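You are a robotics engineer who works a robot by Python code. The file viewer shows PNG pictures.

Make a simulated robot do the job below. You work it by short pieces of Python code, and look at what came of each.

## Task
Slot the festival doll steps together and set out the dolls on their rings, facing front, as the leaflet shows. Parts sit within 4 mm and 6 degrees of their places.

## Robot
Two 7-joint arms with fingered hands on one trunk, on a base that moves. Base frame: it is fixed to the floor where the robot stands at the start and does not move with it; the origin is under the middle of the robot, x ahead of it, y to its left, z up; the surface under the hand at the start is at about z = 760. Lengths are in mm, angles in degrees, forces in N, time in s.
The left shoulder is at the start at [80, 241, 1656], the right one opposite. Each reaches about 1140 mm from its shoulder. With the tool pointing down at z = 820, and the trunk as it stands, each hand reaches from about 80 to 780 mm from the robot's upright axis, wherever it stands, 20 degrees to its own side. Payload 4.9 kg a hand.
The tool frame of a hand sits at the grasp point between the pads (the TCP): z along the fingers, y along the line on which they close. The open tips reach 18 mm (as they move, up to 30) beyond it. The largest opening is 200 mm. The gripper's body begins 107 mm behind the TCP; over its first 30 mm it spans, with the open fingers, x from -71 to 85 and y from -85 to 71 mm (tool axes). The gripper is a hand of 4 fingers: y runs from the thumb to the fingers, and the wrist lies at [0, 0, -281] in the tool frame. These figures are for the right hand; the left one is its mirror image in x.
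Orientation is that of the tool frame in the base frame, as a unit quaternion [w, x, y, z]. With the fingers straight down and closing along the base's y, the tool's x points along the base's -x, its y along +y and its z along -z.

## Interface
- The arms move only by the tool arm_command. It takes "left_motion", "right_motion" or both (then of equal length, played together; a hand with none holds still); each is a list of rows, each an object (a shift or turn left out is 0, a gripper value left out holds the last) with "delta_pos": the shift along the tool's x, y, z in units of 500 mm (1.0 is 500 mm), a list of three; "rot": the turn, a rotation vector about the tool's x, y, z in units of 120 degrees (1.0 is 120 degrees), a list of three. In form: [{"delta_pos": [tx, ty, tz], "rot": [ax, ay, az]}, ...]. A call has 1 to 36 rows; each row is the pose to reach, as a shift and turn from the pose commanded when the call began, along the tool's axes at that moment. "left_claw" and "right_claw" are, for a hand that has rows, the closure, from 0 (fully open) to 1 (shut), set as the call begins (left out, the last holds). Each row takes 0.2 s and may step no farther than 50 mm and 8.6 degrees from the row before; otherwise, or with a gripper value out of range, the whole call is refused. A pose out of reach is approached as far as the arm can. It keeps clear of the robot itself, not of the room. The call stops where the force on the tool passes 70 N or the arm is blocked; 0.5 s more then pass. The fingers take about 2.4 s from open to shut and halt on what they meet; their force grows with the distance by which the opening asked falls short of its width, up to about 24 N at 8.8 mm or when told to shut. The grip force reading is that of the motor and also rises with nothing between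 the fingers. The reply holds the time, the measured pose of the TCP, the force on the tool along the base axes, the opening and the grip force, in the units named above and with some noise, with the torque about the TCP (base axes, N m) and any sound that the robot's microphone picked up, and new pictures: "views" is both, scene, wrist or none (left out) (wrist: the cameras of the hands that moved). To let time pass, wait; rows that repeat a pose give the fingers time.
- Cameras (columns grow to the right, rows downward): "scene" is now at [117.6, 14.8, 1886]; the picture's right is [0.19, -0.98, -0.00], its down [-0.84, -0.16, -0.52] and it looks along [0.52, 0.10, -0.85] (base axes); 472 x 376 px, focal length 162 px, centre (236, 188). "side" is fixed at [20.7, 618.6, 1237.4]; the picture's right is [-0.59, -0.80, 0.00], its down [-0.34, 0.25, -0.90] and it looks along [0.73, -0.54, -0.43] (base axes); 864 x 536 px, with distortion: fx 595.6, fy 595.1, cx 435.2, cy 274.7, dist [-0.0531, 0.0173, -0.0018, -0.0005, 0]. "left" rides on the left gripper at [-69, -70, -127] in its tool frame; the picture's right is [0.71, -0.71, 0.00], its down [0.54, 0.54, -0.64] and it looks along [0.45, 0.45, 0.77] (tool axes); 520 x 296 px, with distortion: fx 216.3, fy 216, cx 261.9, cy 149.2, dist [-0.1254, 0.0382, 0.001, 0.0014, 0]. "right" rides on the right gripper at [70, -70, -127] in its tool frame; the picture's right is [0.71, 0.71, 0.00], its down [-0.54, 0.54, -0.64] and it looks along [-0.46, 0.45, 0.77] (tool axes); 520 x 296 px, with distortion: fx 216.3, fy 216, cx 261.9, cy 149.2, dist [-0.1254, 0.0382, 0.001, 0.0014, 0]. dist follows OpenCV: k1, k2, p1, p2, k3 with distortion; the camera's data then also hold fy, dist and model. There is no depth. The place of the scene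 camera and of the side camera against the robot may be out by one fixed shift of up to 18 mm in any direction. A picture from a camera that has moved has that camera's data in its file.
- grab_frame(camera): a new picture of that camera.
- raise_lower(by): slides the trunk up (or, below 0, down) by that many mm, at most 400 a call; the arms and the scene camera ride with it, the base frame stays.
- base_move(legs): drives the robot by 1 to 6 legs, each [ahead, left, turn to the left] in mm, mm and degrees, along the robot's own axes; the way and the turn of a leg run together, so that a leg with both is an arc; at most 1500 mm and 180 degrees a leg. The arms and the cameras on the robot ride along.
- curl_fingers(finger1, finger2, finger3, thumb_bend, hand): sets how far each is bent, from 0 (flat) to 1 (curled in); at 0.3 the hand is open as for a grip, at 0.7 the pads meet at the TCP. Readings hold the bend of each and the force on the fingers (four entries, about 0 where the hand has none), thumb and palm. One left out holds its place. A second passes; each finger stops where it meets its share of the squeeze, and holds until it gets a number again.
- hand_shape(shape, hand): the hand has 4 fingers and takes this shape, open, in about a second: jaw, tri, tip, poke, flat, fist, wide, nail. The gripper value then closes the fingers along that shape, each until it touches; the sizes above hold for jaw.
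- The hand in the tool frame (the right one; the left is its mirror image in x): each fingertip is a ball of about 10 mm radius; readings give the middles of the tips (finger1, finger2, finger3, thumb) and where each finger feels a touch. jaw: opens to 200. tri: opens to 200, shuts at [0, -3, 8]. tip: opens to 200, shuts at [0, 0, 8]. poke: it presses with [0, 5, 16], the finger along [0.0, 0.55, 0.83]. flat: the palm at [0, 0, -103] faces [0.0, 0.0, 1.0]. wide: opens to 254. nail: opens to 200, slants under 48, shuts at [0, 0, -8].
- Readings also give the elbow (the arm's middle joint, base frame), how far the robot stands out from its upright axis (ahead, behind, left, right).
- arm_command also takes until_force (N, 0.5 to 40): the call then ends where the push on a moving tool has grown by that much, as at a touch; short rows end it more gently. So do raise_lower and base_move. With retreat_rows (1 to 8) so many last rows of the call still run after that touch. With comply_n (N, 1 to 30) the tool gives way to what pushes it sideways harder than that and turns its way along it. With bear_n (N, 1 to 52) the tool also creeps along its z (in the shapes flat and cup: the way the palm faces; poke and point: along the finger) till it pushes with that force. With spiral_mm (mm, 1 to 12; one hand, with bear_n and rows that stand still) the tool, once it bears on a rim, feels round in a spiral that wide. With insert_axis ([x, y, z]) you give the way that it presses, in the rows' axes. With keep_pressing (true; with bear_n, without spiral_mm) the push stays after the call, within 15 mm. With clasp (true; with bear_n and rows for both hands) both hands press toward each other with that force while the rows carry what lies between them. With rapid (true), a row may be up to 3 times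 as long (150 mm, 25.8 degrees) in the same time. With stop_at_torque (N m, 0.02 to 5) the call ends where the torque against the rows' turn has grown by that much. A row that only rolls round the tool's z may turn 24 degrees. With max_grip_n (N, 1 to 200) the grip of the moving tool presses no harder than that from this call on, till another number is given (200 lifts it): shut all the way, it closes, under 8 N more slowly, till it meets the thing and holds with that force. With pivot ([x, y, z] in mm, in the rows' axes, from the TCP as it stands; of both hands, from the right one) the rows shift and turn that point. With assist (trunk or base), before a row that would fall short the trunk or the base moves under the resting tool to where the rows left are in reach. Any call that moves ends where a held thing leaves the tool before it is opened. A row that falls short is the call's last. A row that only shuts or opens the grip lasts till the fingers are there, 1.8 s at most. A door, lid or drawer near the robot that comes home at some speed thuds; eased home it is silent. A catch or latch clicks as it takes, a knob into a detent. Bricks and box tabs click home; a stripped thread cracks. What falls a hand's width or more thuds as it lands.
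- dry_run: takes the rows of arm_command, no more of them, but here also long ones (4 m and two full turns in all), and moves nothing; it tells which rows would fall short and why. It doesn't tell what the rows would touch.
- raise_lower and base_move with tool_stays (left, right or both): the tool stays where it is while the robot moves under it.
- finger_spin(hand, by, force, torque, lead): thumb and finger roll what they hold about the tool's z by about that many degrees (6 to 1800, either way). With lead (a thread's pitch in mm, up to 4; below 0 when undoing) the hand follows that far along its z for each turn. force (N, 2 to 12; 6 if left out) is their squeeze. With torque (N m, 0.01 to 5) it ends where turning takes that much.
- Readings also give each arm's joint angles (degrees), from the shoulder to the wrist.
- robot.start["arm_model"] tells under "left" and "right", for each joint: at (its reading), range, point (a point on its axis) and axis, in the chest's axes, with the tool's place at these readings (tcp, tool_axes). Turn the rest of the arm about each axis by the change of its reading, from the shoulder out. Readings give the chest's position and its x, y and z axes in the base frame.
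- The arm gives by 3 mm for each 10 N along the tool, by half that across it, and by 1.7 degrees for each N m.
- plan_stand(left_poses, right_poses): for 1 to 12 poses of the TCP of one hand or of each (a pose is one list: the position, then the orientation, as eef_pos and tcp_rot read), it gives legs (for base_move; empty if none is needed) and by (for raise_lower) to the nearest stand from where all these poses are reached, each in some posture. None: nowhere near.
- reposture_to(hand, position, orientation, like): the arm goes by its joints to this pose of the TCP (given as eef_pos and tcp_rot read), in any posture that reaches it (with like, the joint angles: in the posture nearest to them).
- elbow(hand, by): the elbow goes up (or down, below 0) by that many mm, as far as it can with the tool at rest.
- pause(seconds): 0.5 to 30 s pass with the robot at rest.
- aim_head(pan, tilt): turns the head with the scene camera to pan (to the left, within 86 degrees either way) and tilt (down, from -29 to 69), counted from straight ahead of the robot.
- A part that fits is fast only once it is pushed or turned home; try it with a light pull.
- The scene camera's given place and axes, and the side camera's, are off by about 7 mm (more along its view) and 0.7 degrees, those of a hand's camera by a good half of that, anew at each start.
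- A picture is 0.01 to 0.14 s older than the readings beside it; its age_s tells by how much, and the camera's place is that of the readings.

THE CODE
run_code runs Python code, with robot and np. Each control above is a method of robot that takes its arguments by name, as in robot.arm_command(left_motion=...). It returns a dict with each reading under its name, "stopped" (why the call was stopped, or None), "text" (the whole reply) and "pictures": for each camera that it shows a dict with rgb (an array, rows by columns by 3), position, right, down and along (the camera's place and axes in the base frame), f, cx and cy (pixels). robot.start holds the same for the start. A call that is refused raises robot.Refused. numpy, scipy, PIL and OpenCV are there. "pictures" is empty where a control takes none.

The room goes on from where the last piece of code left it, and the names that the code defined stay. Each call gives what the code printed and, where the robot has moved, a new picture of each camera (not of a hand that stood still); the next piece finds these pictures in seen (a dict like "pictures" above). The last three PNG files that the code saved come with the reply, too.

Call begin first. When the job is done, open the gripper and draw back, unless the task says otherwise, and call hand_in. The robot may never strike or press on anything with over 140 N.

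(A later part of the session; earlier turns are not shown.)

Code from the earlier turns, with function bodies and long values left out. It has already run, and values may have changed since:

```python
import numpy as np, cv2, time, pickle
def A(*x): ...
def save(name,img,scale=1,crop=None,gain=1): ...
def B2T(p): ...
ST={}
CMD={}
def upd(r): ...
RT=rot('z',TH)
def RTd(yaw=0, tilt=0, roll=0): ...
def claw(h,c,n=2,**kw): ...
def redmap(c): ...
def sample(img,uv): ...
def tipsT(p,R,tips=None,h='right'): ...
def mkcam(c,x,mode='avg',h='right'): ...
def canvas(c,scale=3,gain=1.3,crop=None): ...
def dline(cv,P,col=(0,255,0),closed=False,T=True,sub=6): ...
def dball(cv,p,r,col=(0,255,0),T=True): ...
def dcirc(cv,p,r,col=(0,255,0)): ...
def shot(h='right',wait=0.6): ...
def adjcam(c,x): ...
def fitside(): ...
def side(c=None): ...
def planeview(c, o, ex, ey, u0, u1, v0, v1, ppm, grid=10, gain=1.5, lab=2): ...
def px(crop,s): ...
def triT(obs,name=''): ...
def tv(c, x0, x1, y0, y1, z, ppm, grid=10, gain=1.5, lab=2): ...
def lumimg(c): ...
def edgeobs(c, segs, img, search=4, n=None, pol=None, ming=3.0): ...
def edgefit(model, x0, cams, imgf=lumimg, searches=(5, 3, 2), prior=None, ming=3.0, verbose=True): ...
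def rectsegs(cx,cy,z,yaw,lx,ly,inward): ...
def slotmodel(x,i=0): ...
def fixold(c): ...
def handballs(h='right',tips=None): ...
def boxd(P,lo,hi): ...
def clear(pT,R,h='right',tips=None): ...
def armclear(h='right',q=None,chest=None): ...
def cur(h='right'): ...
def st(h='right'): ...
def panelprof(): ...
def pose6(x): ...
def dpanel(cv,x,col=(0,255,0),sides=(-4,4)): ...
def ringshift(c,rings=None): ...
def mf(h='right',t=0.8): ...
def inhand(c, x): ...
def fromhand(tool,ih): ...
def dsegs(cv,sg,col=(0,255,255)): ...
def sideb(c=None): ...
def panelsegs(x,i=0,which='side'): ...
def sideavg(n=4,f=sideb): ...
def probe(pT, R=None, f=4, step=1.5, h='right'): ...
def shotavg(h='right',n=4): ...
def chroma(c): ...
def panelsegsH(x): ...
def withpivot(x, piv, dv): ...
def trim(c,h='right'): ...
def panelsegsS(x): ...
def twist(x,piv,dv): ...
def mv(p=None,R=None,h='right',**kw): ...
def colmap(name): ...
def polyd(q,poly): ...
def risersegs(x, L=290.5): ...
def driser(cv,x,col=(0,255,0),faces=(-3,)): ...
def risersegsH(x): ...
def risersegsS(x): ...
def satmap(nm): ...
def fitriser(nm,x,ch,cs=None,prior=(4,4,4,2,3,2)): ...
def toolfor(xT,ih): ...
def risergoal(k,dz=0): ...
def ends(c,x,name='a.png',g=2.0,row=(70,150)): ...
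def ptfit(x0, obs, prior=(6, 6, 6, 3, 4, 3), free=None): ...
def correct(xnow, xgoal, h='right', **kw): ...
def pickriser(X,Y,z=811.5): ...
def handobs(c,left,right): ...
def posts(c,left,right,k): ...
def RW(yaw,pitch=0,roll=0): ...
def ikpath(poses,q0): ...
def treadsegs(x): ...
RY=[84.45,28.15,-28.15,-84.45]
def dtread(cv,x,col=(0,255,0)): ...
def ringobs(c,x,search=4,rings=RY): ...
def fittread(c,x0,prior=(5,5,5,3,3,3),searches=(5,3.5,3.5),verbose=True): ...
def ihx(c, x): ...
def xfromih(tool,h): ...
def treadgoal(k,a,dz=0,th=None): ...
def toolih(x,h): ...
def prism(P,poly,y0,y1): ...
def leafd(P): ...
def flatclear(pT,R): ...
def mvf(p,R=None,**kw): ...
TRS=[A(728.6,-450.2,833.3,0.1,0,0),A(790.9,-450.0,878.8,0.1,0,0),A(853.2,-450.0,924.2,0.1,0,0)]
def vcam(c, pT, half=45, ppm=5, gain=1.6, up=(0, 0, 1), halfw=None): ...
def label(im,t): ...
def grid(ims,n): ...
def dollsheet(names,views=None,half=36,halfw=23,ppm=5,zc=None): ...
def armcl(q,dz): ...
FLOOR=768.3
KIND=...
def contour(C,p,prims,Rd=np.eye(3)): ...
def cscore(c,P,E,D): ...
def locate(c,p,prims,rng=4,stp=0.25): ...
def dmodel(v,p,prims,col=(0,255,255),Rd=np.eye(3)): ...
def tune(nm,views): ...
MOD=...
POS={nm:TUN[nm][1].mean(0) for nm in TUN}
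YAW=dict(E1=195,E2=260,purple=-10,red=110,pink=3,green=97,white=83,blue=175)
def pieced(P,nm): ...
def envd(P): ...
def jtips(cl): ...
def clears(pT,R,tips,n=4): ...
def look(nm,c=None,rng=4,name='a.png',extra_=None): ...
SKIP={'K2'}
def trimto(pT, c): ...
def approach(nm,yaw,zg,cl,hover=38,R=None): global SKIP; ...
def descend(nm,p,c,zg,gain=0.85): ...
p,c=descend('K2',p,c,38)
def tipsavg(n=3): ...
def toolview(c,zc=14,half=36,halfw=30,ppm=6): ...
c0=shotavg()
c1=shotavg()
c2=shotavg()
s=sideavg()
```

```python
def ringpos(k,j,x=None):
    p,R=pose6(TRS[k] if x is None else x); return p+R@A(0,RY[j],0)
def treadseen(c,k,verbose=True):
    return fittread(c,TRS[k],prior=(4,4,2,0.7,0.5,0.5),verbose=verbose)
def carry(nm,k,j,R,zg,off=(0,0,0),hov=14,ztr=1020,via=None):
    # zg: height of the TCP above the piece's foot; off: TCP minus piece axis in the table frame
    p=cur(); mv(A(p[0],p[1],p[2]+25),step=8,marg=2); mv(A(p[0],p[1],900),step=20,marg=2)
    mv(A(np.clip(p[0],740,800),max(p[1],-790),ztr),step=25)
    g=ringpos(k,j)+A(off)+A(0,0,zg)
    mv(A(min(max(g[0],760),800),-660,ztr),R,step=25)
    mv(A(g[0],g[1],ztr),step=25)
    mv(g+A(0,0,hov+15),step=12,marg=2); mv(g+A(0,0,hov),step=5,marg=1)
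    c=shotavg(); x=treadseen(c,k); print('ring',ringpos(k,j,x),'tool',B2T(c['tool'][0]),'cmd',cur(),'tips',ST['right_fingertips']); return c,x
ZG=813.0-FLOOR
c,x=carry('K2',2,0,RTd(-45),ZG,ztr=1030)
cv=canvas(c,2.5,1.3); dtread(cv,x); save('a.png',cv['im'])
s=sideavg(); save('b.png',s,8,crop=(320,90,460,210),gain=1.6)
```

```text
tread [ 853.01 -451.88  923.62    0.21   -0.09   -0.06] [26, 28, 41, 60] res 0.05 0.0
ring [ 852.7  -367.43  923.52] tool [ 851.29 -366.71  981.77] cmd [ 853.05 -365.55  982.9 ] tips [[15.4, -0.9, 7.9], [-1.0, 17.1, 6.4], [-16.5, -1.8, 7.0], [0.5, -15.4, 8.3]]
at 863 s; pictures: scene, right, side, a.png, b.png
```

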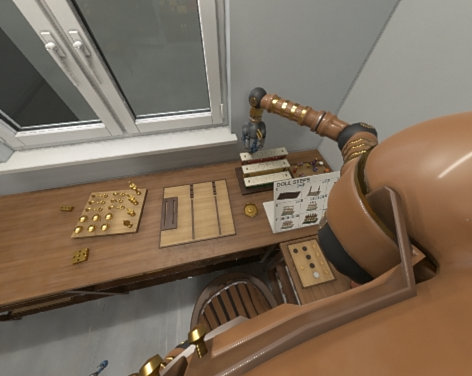

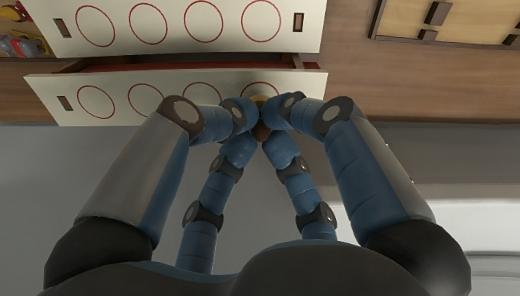

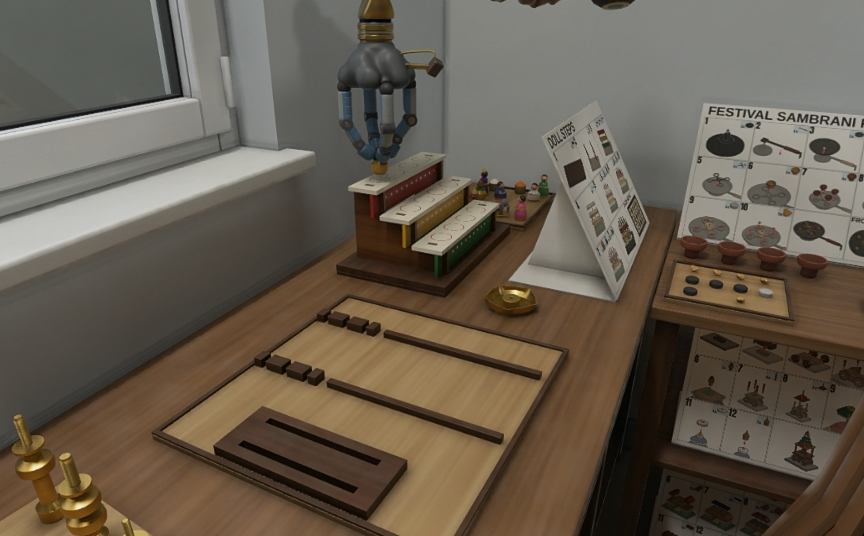

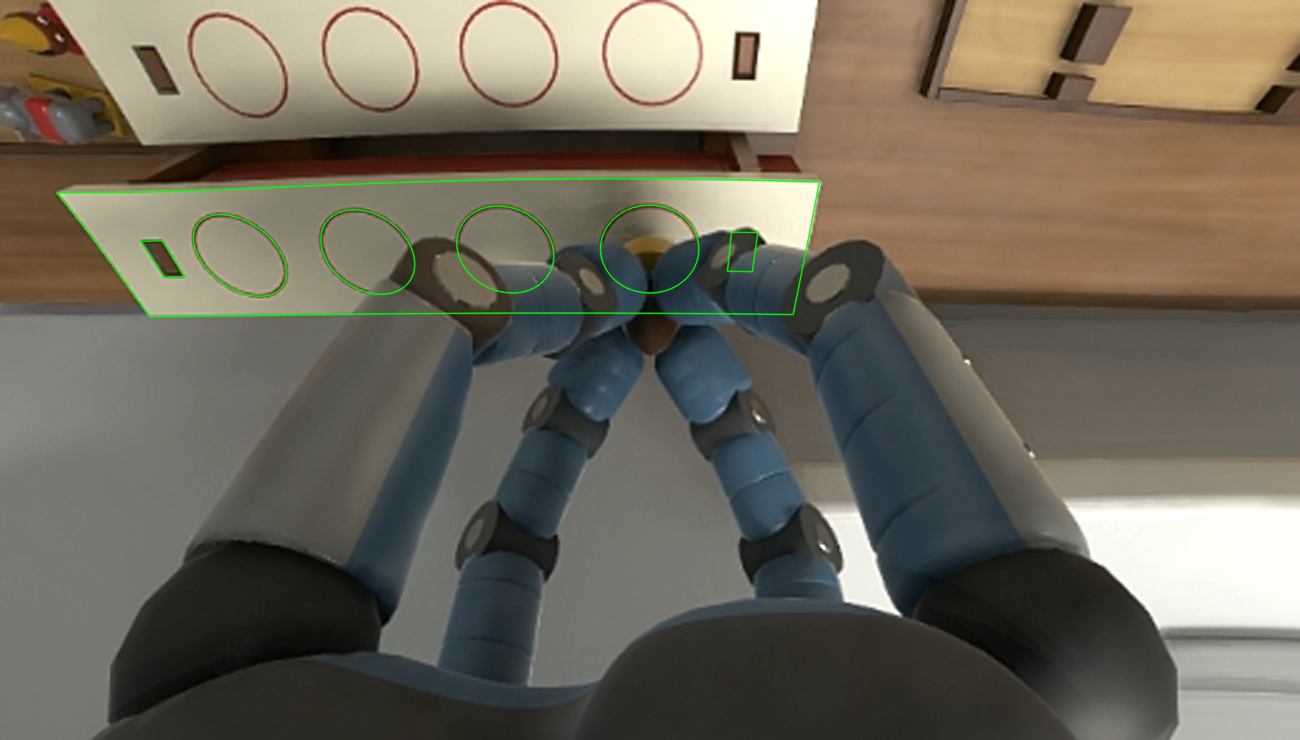

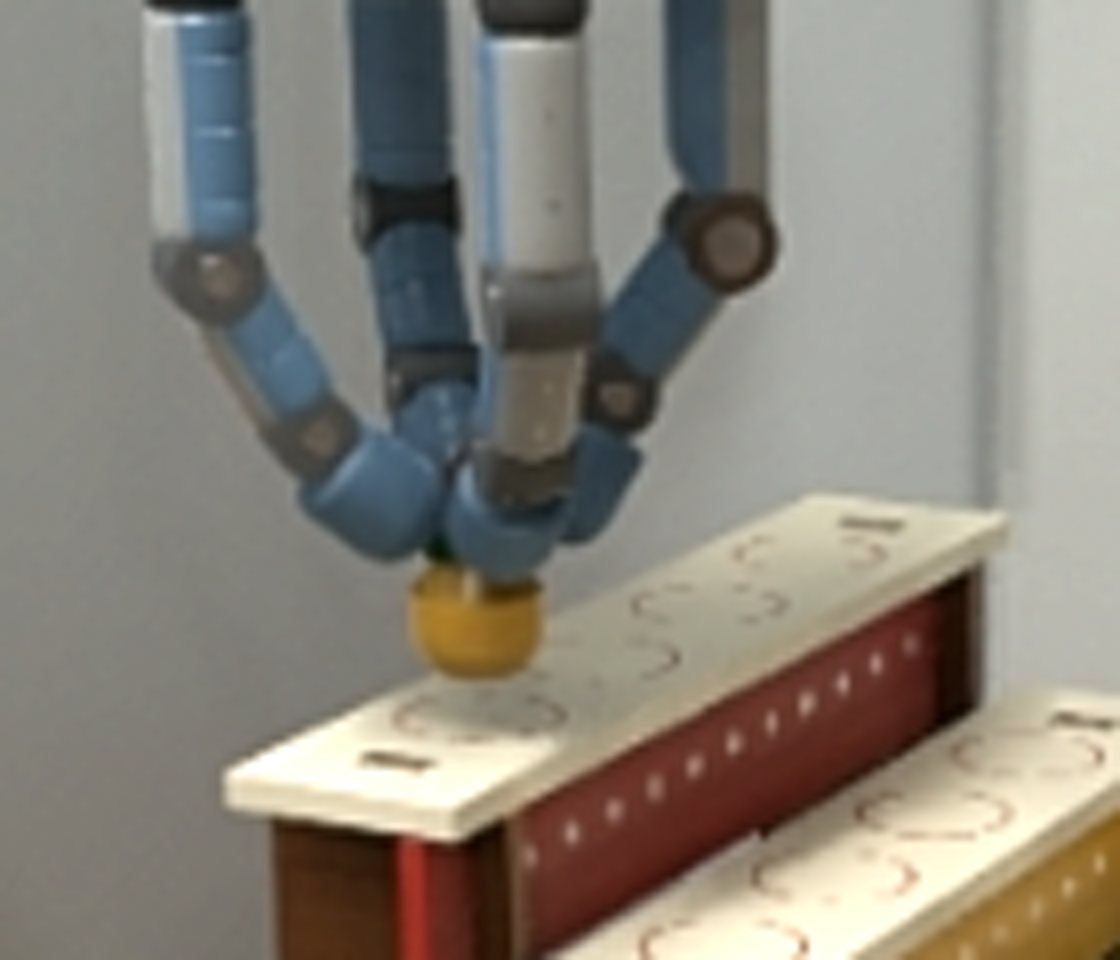

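```python
def setdown(c,x,j,zg,off=(0,0,0),over=2.0,corr=True):
    g=ringpos(None,j,x)+A(off)+A(0,0,zg); d=g-B2T(c['tool'][0])
    if corr: mv(cur()+A(d[0],d[1],0)*0.9,marg=0.5)
    t=cur()+A(0,0,d[2])
    r=probe(t+A(0,0,3),f=3.5,step=1.5)
    if not r['stopped']: r=probe(t-A(0,0,over),f=3,step=0.5)
    F=mf(); print('expected z',round(t[2],1),'cmd',cur(),'F',F); return F
F=setdown(c,x,0,ZG)
c=shotavg(); x=treadseen(c,2); print('ring-tool',ringpos(2,0,x)-B2T(c['tool'][0]))
s=sideavg(); save('b.png',s,8,crop=(320,90,460,210),gain=1.6)
```

```text
probe free [ 853.22 -366.91  971.4 ] F [-0.46 -0.44 -0.5 ] tq [ 0.05  0.02 -0.02] []
Traceback (most recent call last):
  File "code131", line 9, in <module>
    F=setdown(c,x,0,ZG)
  File "code131", line 7, in setdown
    if not r['stopped']: r=probe(t-A(0,0,over),f=3,step=0.5)
           ~^^^^^^^^^^^
TypeError: 'bool' object is not subscriptable
at 865 s; pictures: scene, right, side
```

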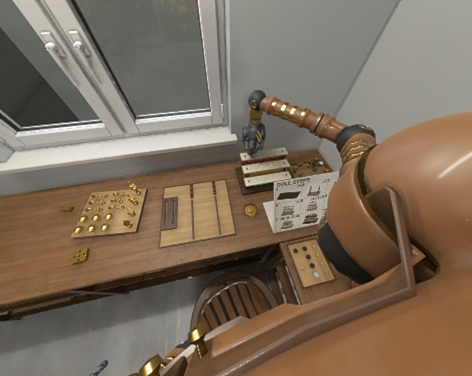

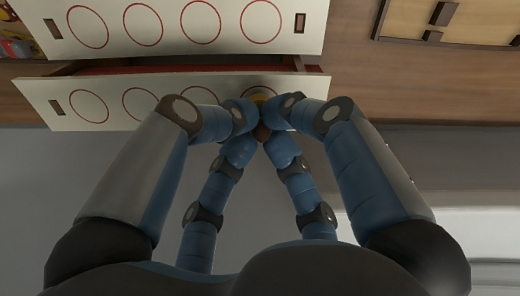

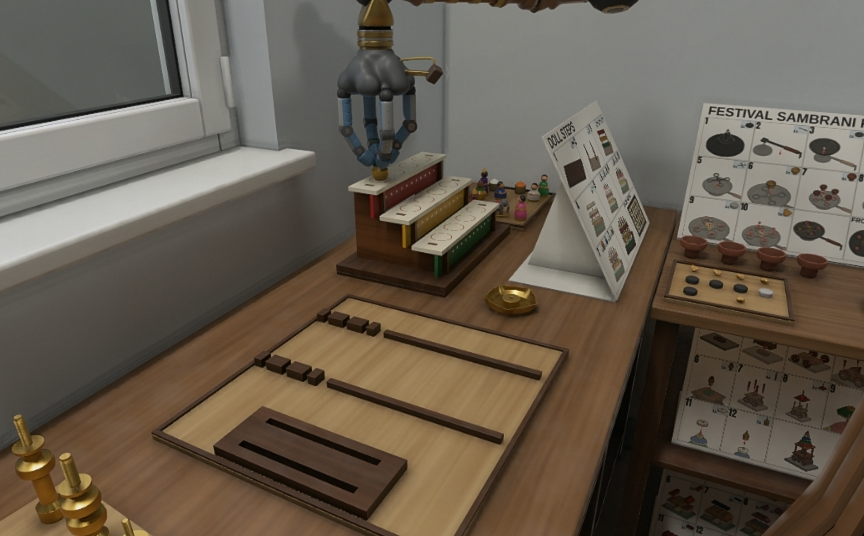

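```python
def touchdown(maxd=6,stp=0.7,f=0.9):
    F0=mf(); z0=cur()[2]; log=[]
    while z0-cur()[2]<maxd:
        mv(cur()-A(0,0,stp),check=False); F=mf(t=0.6)-F0; log.append(round(F[2],1))
        if F[2]>f: print('touch after',round(z0-cur()[2],1),log,F); return True
    print('NO touch',log); return False
def setdown(c,x,j,zg,off=(0,0,0),corr=True,maxd=6):
    g=ringpos(None,j,x)+A(off)+A(0,0,zg); d=g-B2T(c['tool'][0])
    if corr: mv(cur()+A(d[0],d[1],0)*0.9,marg=0.5)
    t=cur()+A(0,0,d[2])
    probe(t+A(0,0,2.5),f=3.5,step=1.5)
    return touchdown(maxd)
touchdown()
c=shotavg(); x=treadseen(c,2); print('ring-tool',ringpos(2,0,x)-B2T(c['tool'][0])); st()
s=sideavg(); save('b.png',s,8,crop=(320,90,460,210),gain=1.6)
```

```text
touch after 2.1 [np.float64(0.4), np.float64(0.2), np.float64(1.7)] [-0.63 -0.02  1.74]
tread [ 853.1  -451.67  923.89    0.15   -0.09   -0.05] [20, 24, 40, 60] res 0.05 -0.0
ring-tool [  0.74  -0.06 -45.89]
right t=870.0 T=[ 851.92 -367.01  970.4 ] F_T=[-0.91 -0.65  1.3 ] w=15.6 gf=3.9 J=[66.1, 73.1, -89.2, 89.8, 73.2, -90.5, -3.8] elbT=[ 512.84 -609.39 1258.7 ] stop=None
   cmd [ 854.32 -366.21  970.25] tips [[16.6, -0.5, 8.7], [-1.5, 16.6, 6.8], [-17.0, -0.4, 6.5], [0.0, -14.3, 7.3]] ff [2.9, 2.8, 2.2, 0.0, 2.7, 0.0] tq [-0.01 -0.05 -0.02] {'right_touch': [[8.0, 0.0, 10.1], [-0.3, 9.6, 9.5], [-10.0, -0.2, 9.2], [0.4, -7.0, 9.4]]}
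at 870 s; pictures: scene, side, b.png
```

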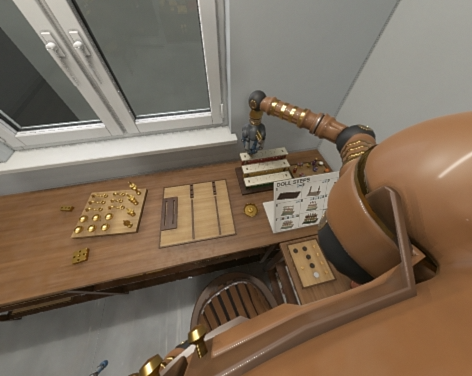

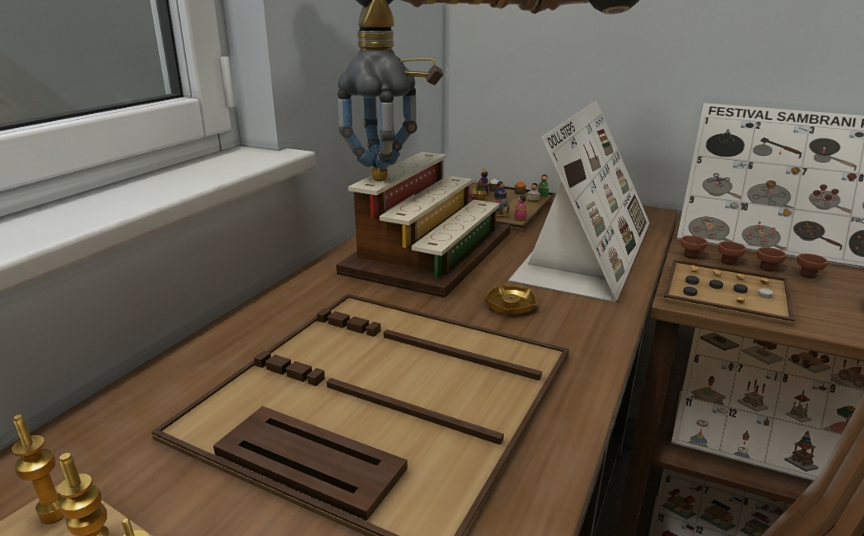

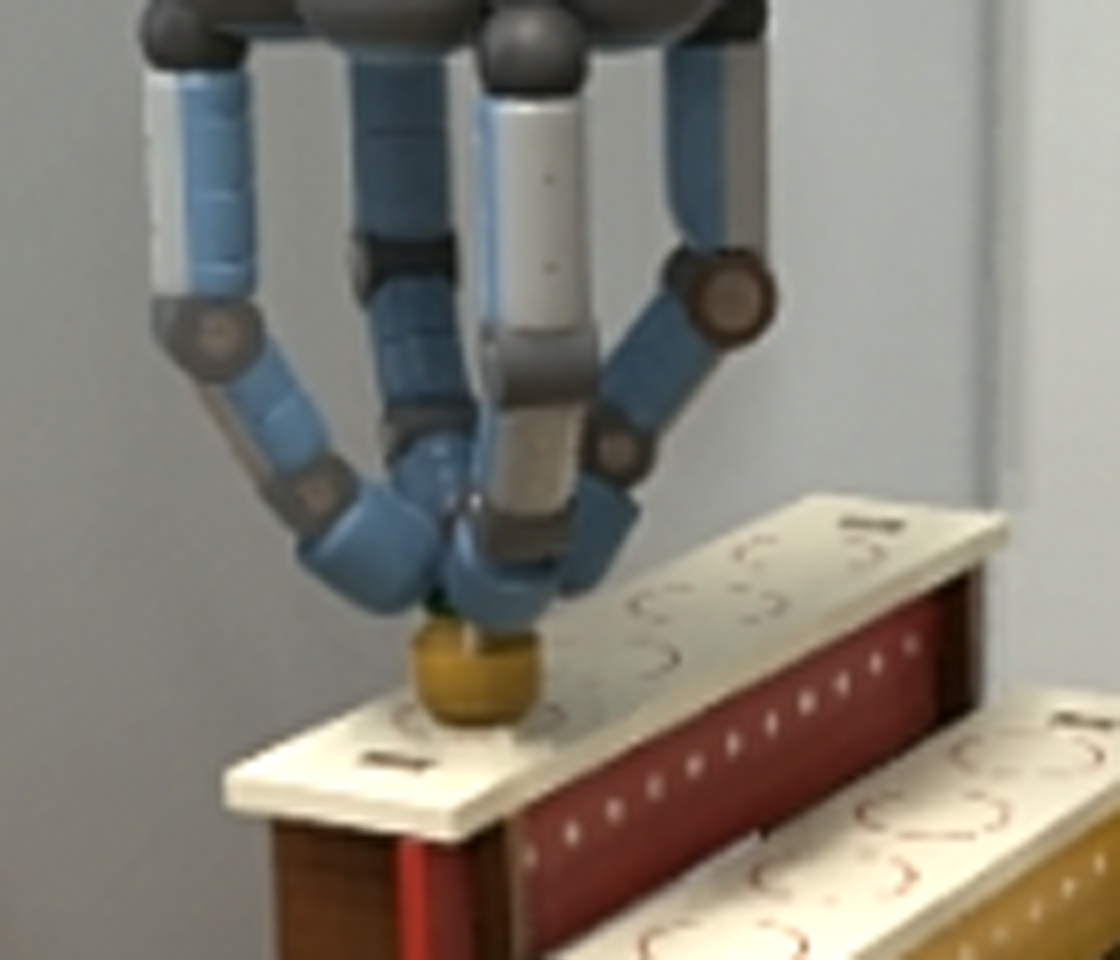

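```python
def check(nm,k,j,c=None,name='a.png',show=True):
    c=shotavg(n=5) if c is None else c
    x=treadseen(c,k,False); g=ringpos(k,j,x)
    v=vcam(c,g+A(0,0,22),42,6,halfw=30); im0=v['im'].copy()
    if nm[0]!='E':
        p,sc=locate(c,g,MOD[KIND[nm]],5); dmodel(v,p,MOD[KIND[nm]]); print(nm,'off ring',(p-g)[:2],'score %.2f az %.0f el %.0f'%(sc,v['az'],v['el']))
    dmodel(v,g,[('c',0,18.75)],(0,255,0))
    im=np.hstack([im0,v['im']])
    if show: save(name,im)
    return im
def release(nm,k,j,cl=0.86,up=45):
    claw('right',cl,5,quiet=True); POS[nm]=ringpos(k,j); YAW[nm]=180
    mv(cur()+A(0,0,12),step=3,check=False); mv(cur()+A(0,0,up-12),step=10,check=False)
release('K2',2,0)
claw('right',0.6,4,quiet=True); SKIP=set()
im=check('K2',2,0)
```

```text
K2 off ring [-1.5  0.5] score 1.57 az 180 el 63
at 877 s; pictures: scene, right, side, a.png
```

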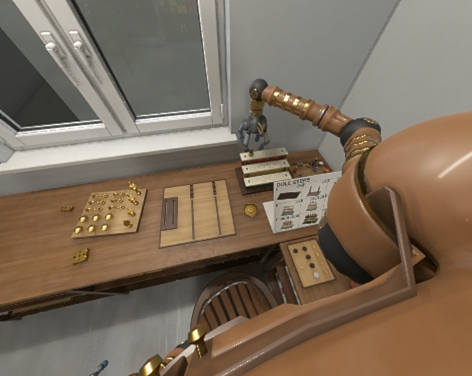

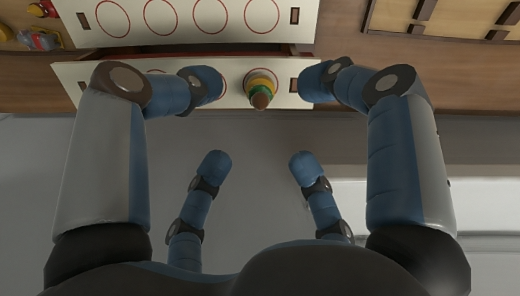

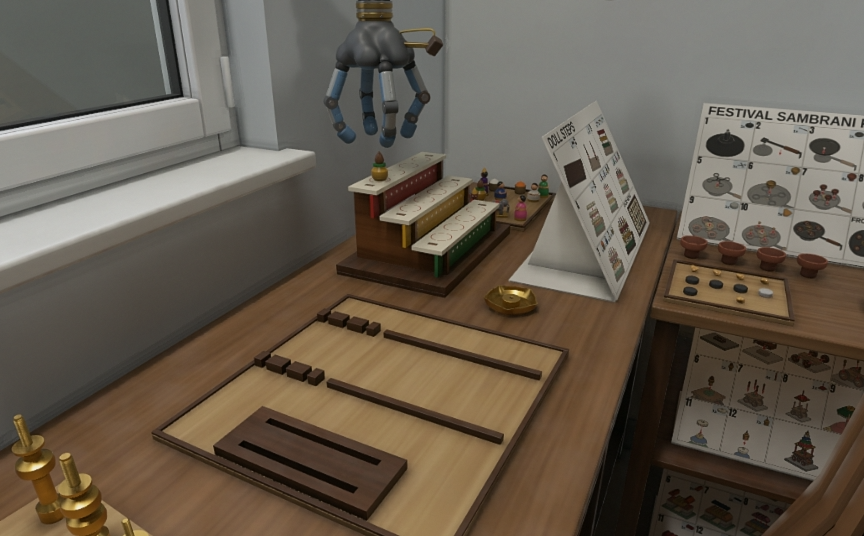

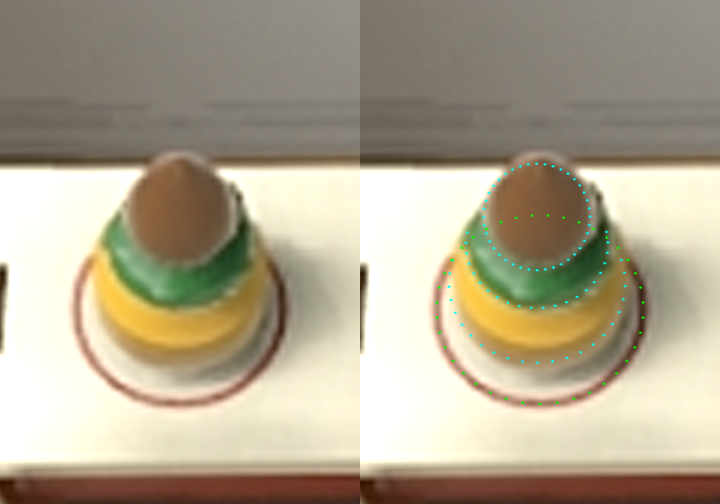

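```python
mv(A(853,-385,1015),RTd(-135),step=15)
im=check('K2',2,0,name='b.png')
mv(A(800,-450,1040),step=25); mv(A(780,-720,1030),RTd(-180),step=25); claw('right',0.5,3,quiet=True)
def frontpose(nm,az,el,z):
    # hand pose that puts the camera at azimuth az (from the piece) and elevation el
    p=POS[nm]+A(0,0,30); d=(z+127-p[2])/np.tan(np.radians(el))-99
    return A(p[0]+d*np.cos(np.radians(az)),p[1]+d*np.sin(np.radians(az)),z)
ims=[]; FV={}
for az in (10,-10,-25):
    yw=az-225; p=frontpose('purple',az,63,868); print(p,clears(p,RTd(yw),jtips(0.5)))
    mv(p+A(0,0,40),RTd(yw),step=20,marg=5); mv(p,marg=5); c=shotavg(n=8); FV[('purple',az)]=c
    pp,sc=locate(c,POS['purple'],MOD['crown']); print(pp,sc)
    v=vcam(c,pp+A(0,0,32),32,10,halfw=22,gain=2.2); ims.append(label(v['im'],'az %.1f el %.1f'%(v['az'],v['el'])))
save('a.png',np.hstack(ims))
```

```text
K2 off ring [-1.    0.75] score 1.60 az 91 el 68
[ 827.61 -831.47  868.  ] [('rwall', 25.1), ('wall', 26.5), ('blue', 37.4), ('K1', 44.1)]
[ 823.16 -830.43  768.3 ] 1.6165576
[ 827.61 -831.89  868.  ] [('rwall', 24.7), ('wall', 26.5), ('K1', 36.1), ('blue', 44.7)]
[ 823.66 -829.18  768.3 ] 1.5324397
[ 827.52 -832.2   868.  ] [('rwall', 14.0), ('K1', 33.0), ('wall', 35.1), ('blue', 42.8)]
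[ 823.41 -830.18  768.3 ] 1.5064577
at 894 s; pictures: scene, right, side, b.png, a.png
```

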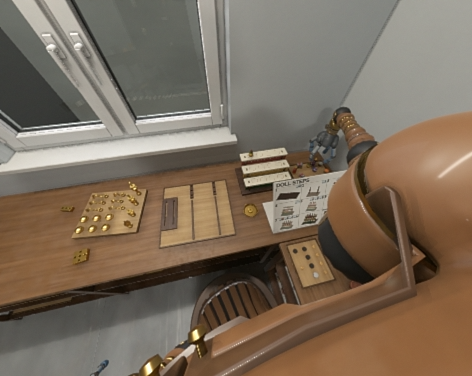

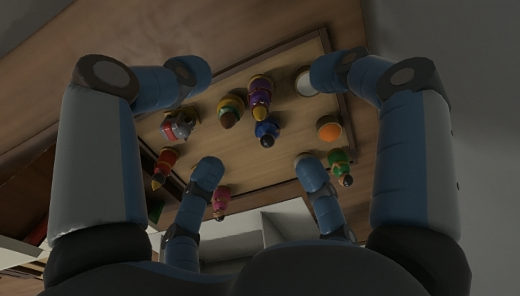

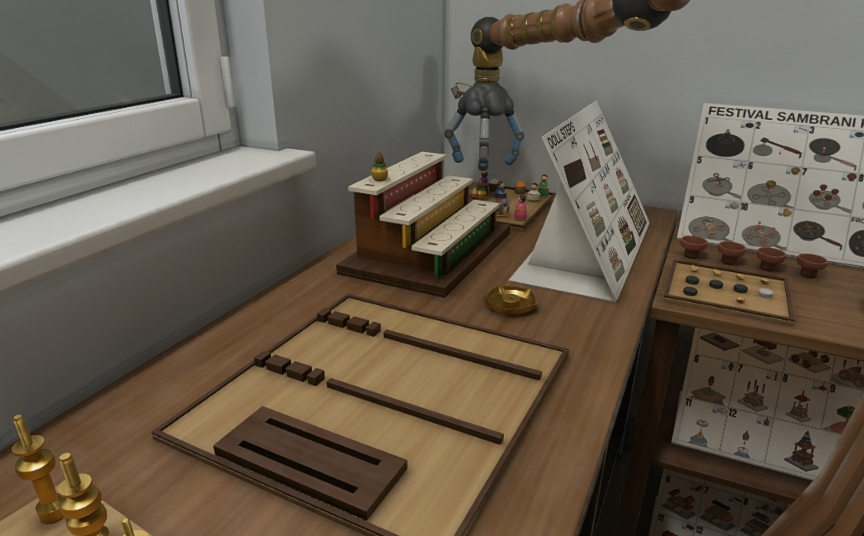

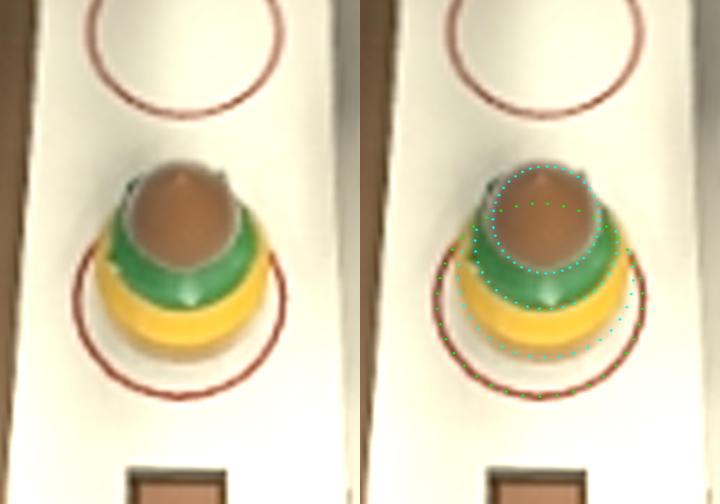

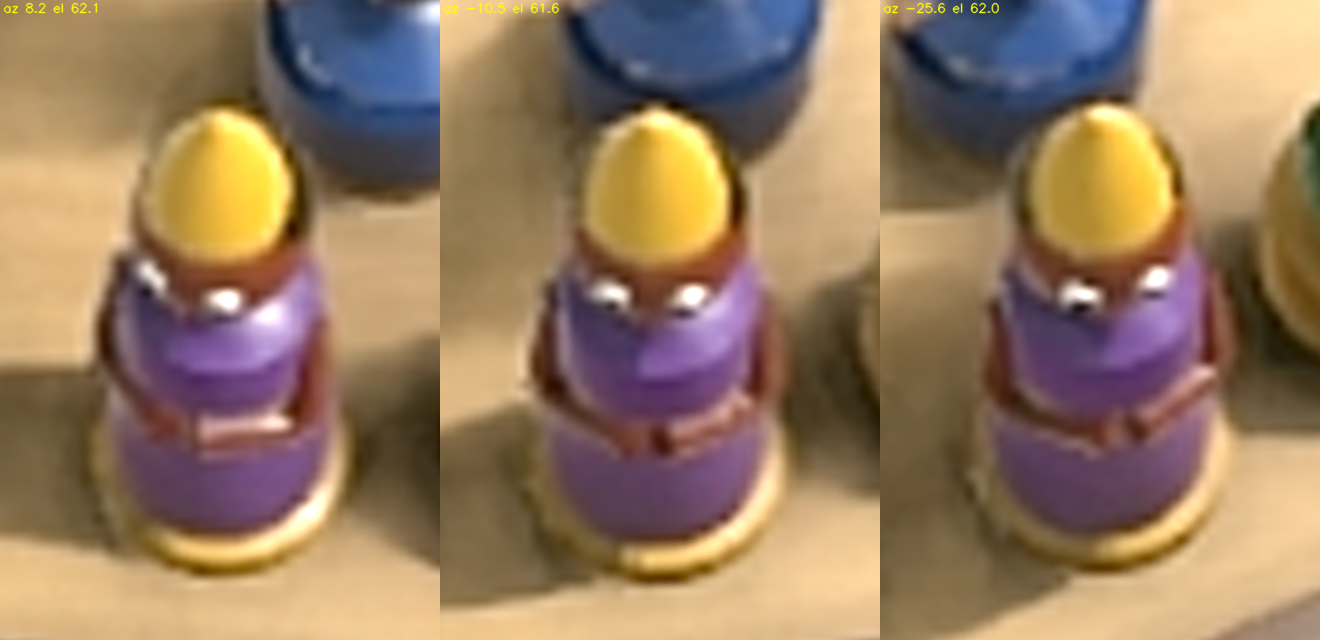

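```python
YAW['purple']=-14.3; POS['purple']=A(825,-830.3,FLOOR); SKIP={'purple'}
yw=YAW['purple']-225
print(clears(POS['purple']+A(0,0,50+7.7),RTd(yw),jtips(0.86)))
claw('right',0.86,5,quiet=True)
mv(POS['purple']+A(0,0,100),RTd(yw),step=10,marg=5)
p,c=look('purple',name='b.png')
p[0]=(p[0]+825.5)/2
p,c=descend('purple',p,c,50)
```

```text
[('K1', 2.0), ('blue', 18.2), ('wb', 26.4), ('wall', 30.8)]
purple at [ 824.  -830.8  768.3] moved [-1.  -0.5  0. ] score 1.51 tool [ 826.63 -831.84  868.55]
probe free [ 824.67 -829.79  824.9 ] F [0.12 1.07 0.4 ] tq [-0.01  0.    0.01] []
purple at [ 823.75 -829.8   768.3 ] moved [-1.  1.  0.] score 1.43 tool [ 825.23 -829.88  825.49]
piece - tips centre [-1.48  0.06  0.51] tips [[24.0, 0.0, 8.2], [-0.2, 23.5, 7.3], [-24.1, 0.6, 8.1], [0.6, -23.8, 8.0]] [0.0, 0.1, 0.0, 0.0, 0.1, 0.0]
at 904 s; pictures: scene, right, side, b.png, a.png
```

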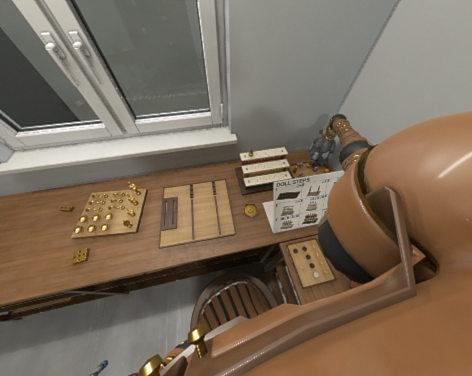

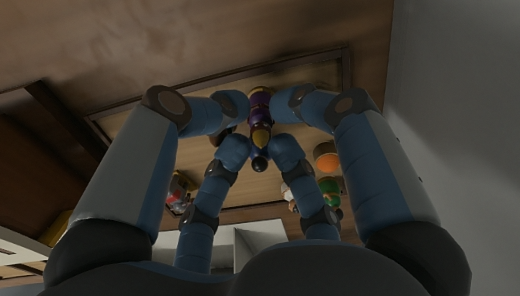

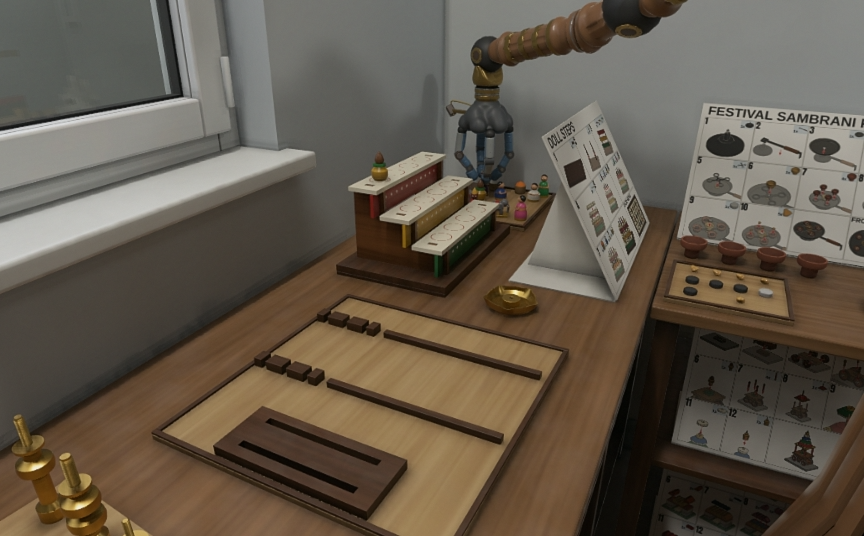

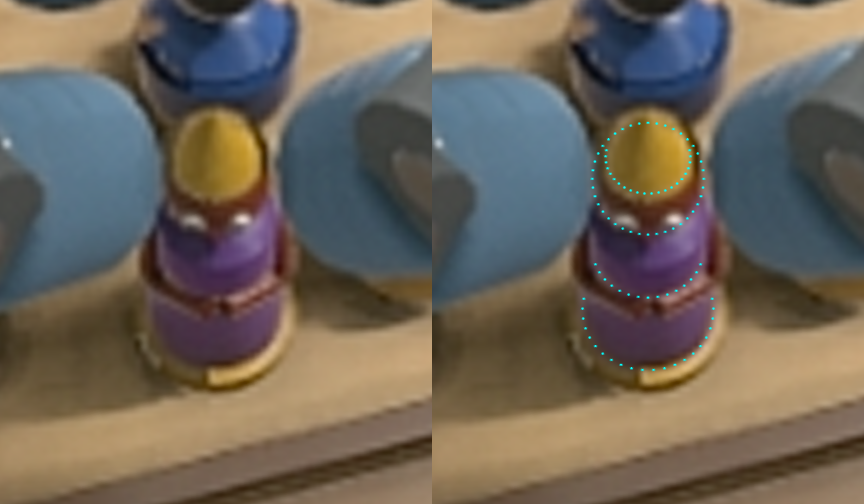

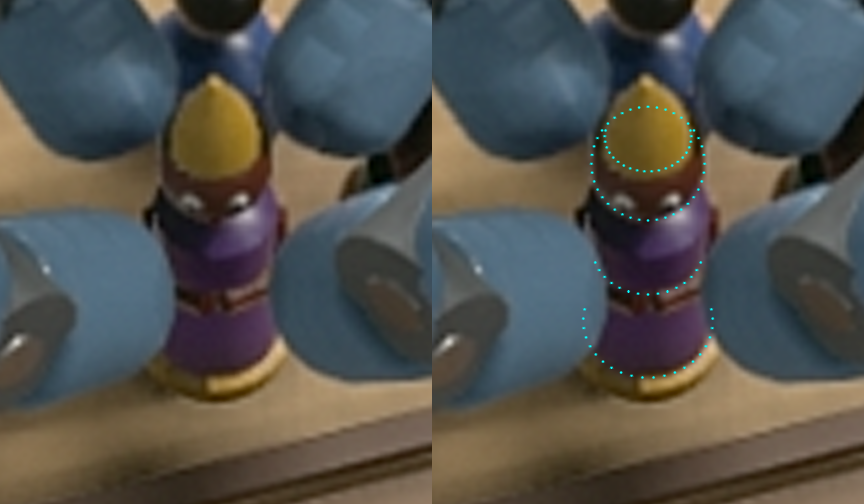

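```python
def grab(trimv=(0,0,0),g=4,zc=18,half=42):
    if np.any(trimv): mv(cur()+A(trimv),check=False)
    c0=shotavg(); claw('right',1.0,8,max_grip_n=g,quiet=True); st()
    c1=shotavg(); zt=B2T(c1['tool'][0])[2]
    probe(cur()+A(0,0,12),f=3,step=2)
    c2=shotavg(); print(ST['right_fingertips'],ST['right_finger forces'],'tool z at grip',zt)
    save('a.png',np.hstack([toolview(x,zc,half,26,8) for x in(c0,c1,c2)]),gain=1.2); return zt
zt=grab((-0.7,-0.5,0))
s=sideavg(); save('b.png',s,9,crop=(440,140,550,230),gain=1.8)
```

```text
right t=907.0 T=[ 825.15 -830.38  826.3 ] F_T=[-0.26  0.14 -0.1 ] w=10.1 gf=4.1 J=[70.6, 66.5, -73.2, 27.7, 64.5, -76.6, 123.6] elbT=[ 479.89 -624.49 1220.4 ] stop=None
   cmd [ 822.7  -829.92  826.6 ] tips [[15.6, 0.0, 8.5], [-0.2, 16.2, 7.7], [-15.7, 0.4, 7.3], [-0.3, -13.8, 8.4]] ff [3.6, 4.7, 3.4, 0.0, 4.7, 0.1] tq [-0.01  0.02  0.02] {'right_touch': [[7.4, -0.2, 6.1], [-0.2, 8.9, 6.6], [-8.9, 0.1, 5.3], [-0.1, -7.0, 6.5]]}
probe free [ 822.86 -830.64  837.6 ] F [ 0.32  0.17 -0.3 ] tq [ 0.02 -0.01 -0.01] []
[[15.6, 0.0, 8.5], [-0.2, 16.1, 7.9], [-15.7, 0.4, 7.3], [-0.3, -13.8, 8.4]] [3.0, 5.0, 3.3, 0.0, 4.3, 0.0] tool z at grip 826.1535515144787
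at 910 s; pictures: scene, right, side, a.png, b.png
```

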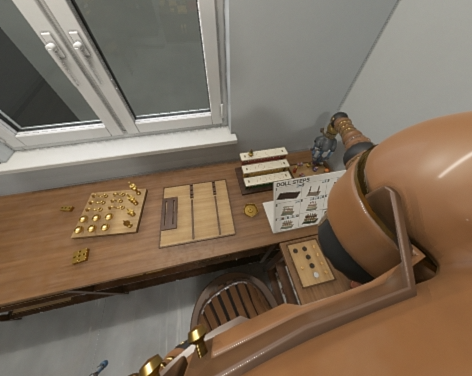

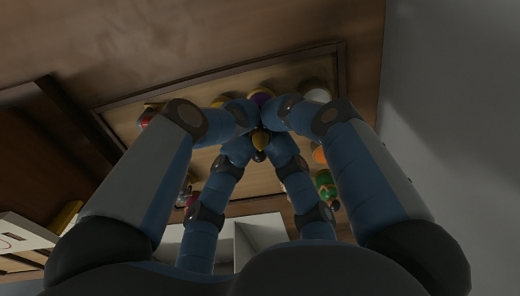

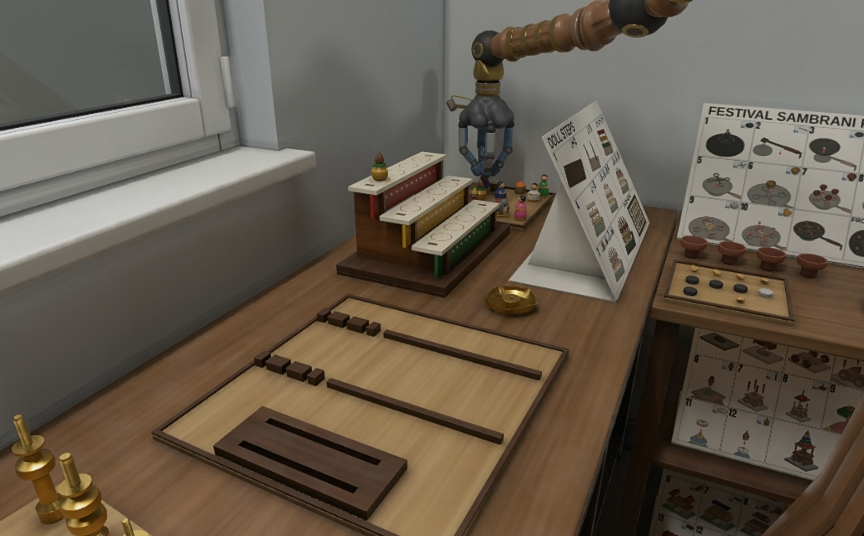

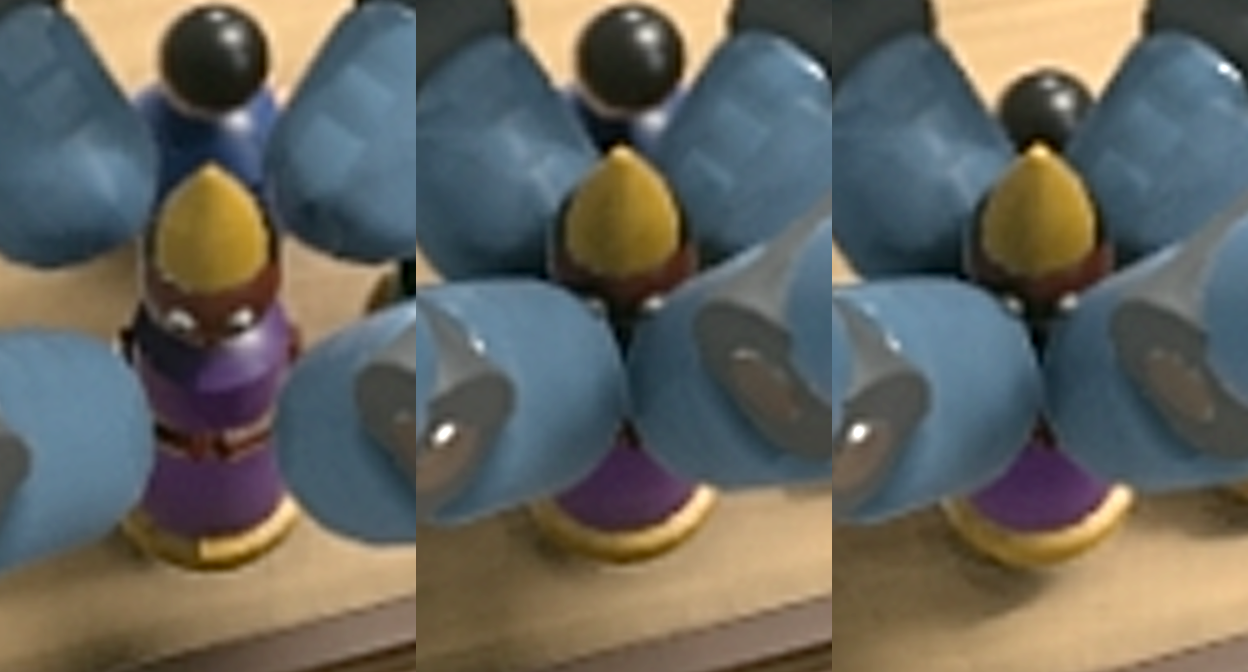

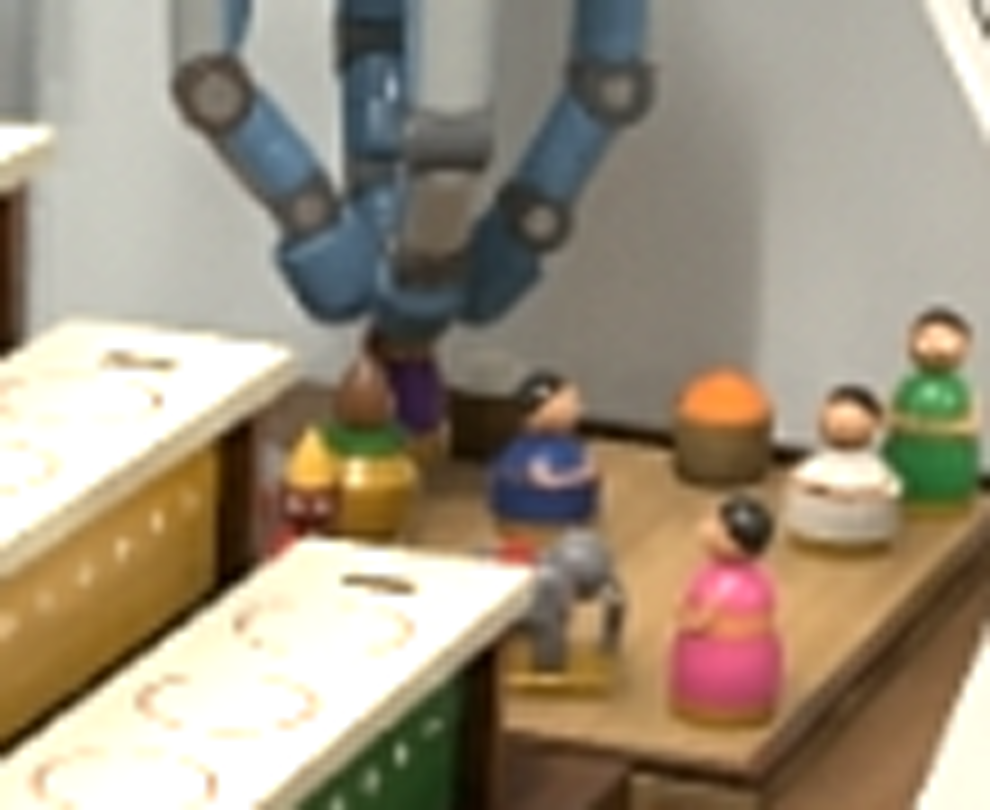

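```python
def carry(nm,k,j,y0,R,zg,off=(0,0,0),hov=14,ztr=1040,y1=-45):
    p=cur(); mv(A(p[0],p[1],p[2]+25),step=8,check=False); mv(A(p[0],p[1],900),step=20,marg=2)
    mv(A(np.clip(p[0],740,790),max(p[1],-790),960),step=20)
    mv(A(775,-740,ztr-30),RTd((y0+y1)/2),step=20,astep=6)
    g=ringpos(k,j)+A(off)+A(0,0,zg)
    mv(A(min(max(g[0],760),800),-670,ztr),R,step=25,astep=6)
    mv(A(g[0],g[1],ztr),step=25)
    mv(g+A(0,0,hov+15),step=12,marg=2); mv(g+A(0,0,hov),step=5,marg=1)
    c=shotavg(); x=treadseen(c,k); print('ring',ringpos(k,j,x),'tool',B2T(c['tool'][0]),'cmd',cur(),'tips',ST['right_fingertips']); return c,x
ZG=zt-FLOOR+0.8
c,x=carry('purple',2,1,yw,RTd(-45),ZG,off=(1.5,0,0),hov=8)
def footview(c,x,j,zg,prims,name='a.png'):
    tp=B2T(c['tool'][0]); g=ringpos(None,j,x); p0=A(g[0],g[1],tp[2]-zg)
    p,sc=locate(c,p0,prims,4); print('foot - ring',p-g,'foot - tool',p-tp,'score %.2f'%sc)
    v=vcam(c,g+A(0,0,28),44,8,halfw=28); im0=v['im'].copy(); dmodel(v,p,prims); dmodel(v,g,[('c',0,18.75)],(0,255,0)); save(name,np.hstack([im0,v['im']])); return p-tp
fo=footview(c,x,1,ZG,[('n',2.8,11.9,55),('n',0.5,13.3,55)])
s=sideavg(); save('b.png',s,8,crop=(330,90,470,210),gain=1.6)
```

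```text
tread [ 853.04 -451.1   923.62    0.12   -0.25    0.1 ] [28, 33, 48, 53] res 0.06 -0.03
ring [ 852.99 -422.95  923.67] tool [ 853.89 -422.07  989.7 ] cmd [ 854.65 -421.85  990.85] tips [[14.5, 0.2, 8.3], [-0.4, 16.4, 8.4], [-15.7, 0.4, 7.3], [-0.3, -13.8, 8.4]]
foot - ring [2.25 1.25 7.37] foot - tool [  1.35   0.37 -58.65] score 1.29
at 927 s; pictures: scene, right, side, a.png, b.png
```

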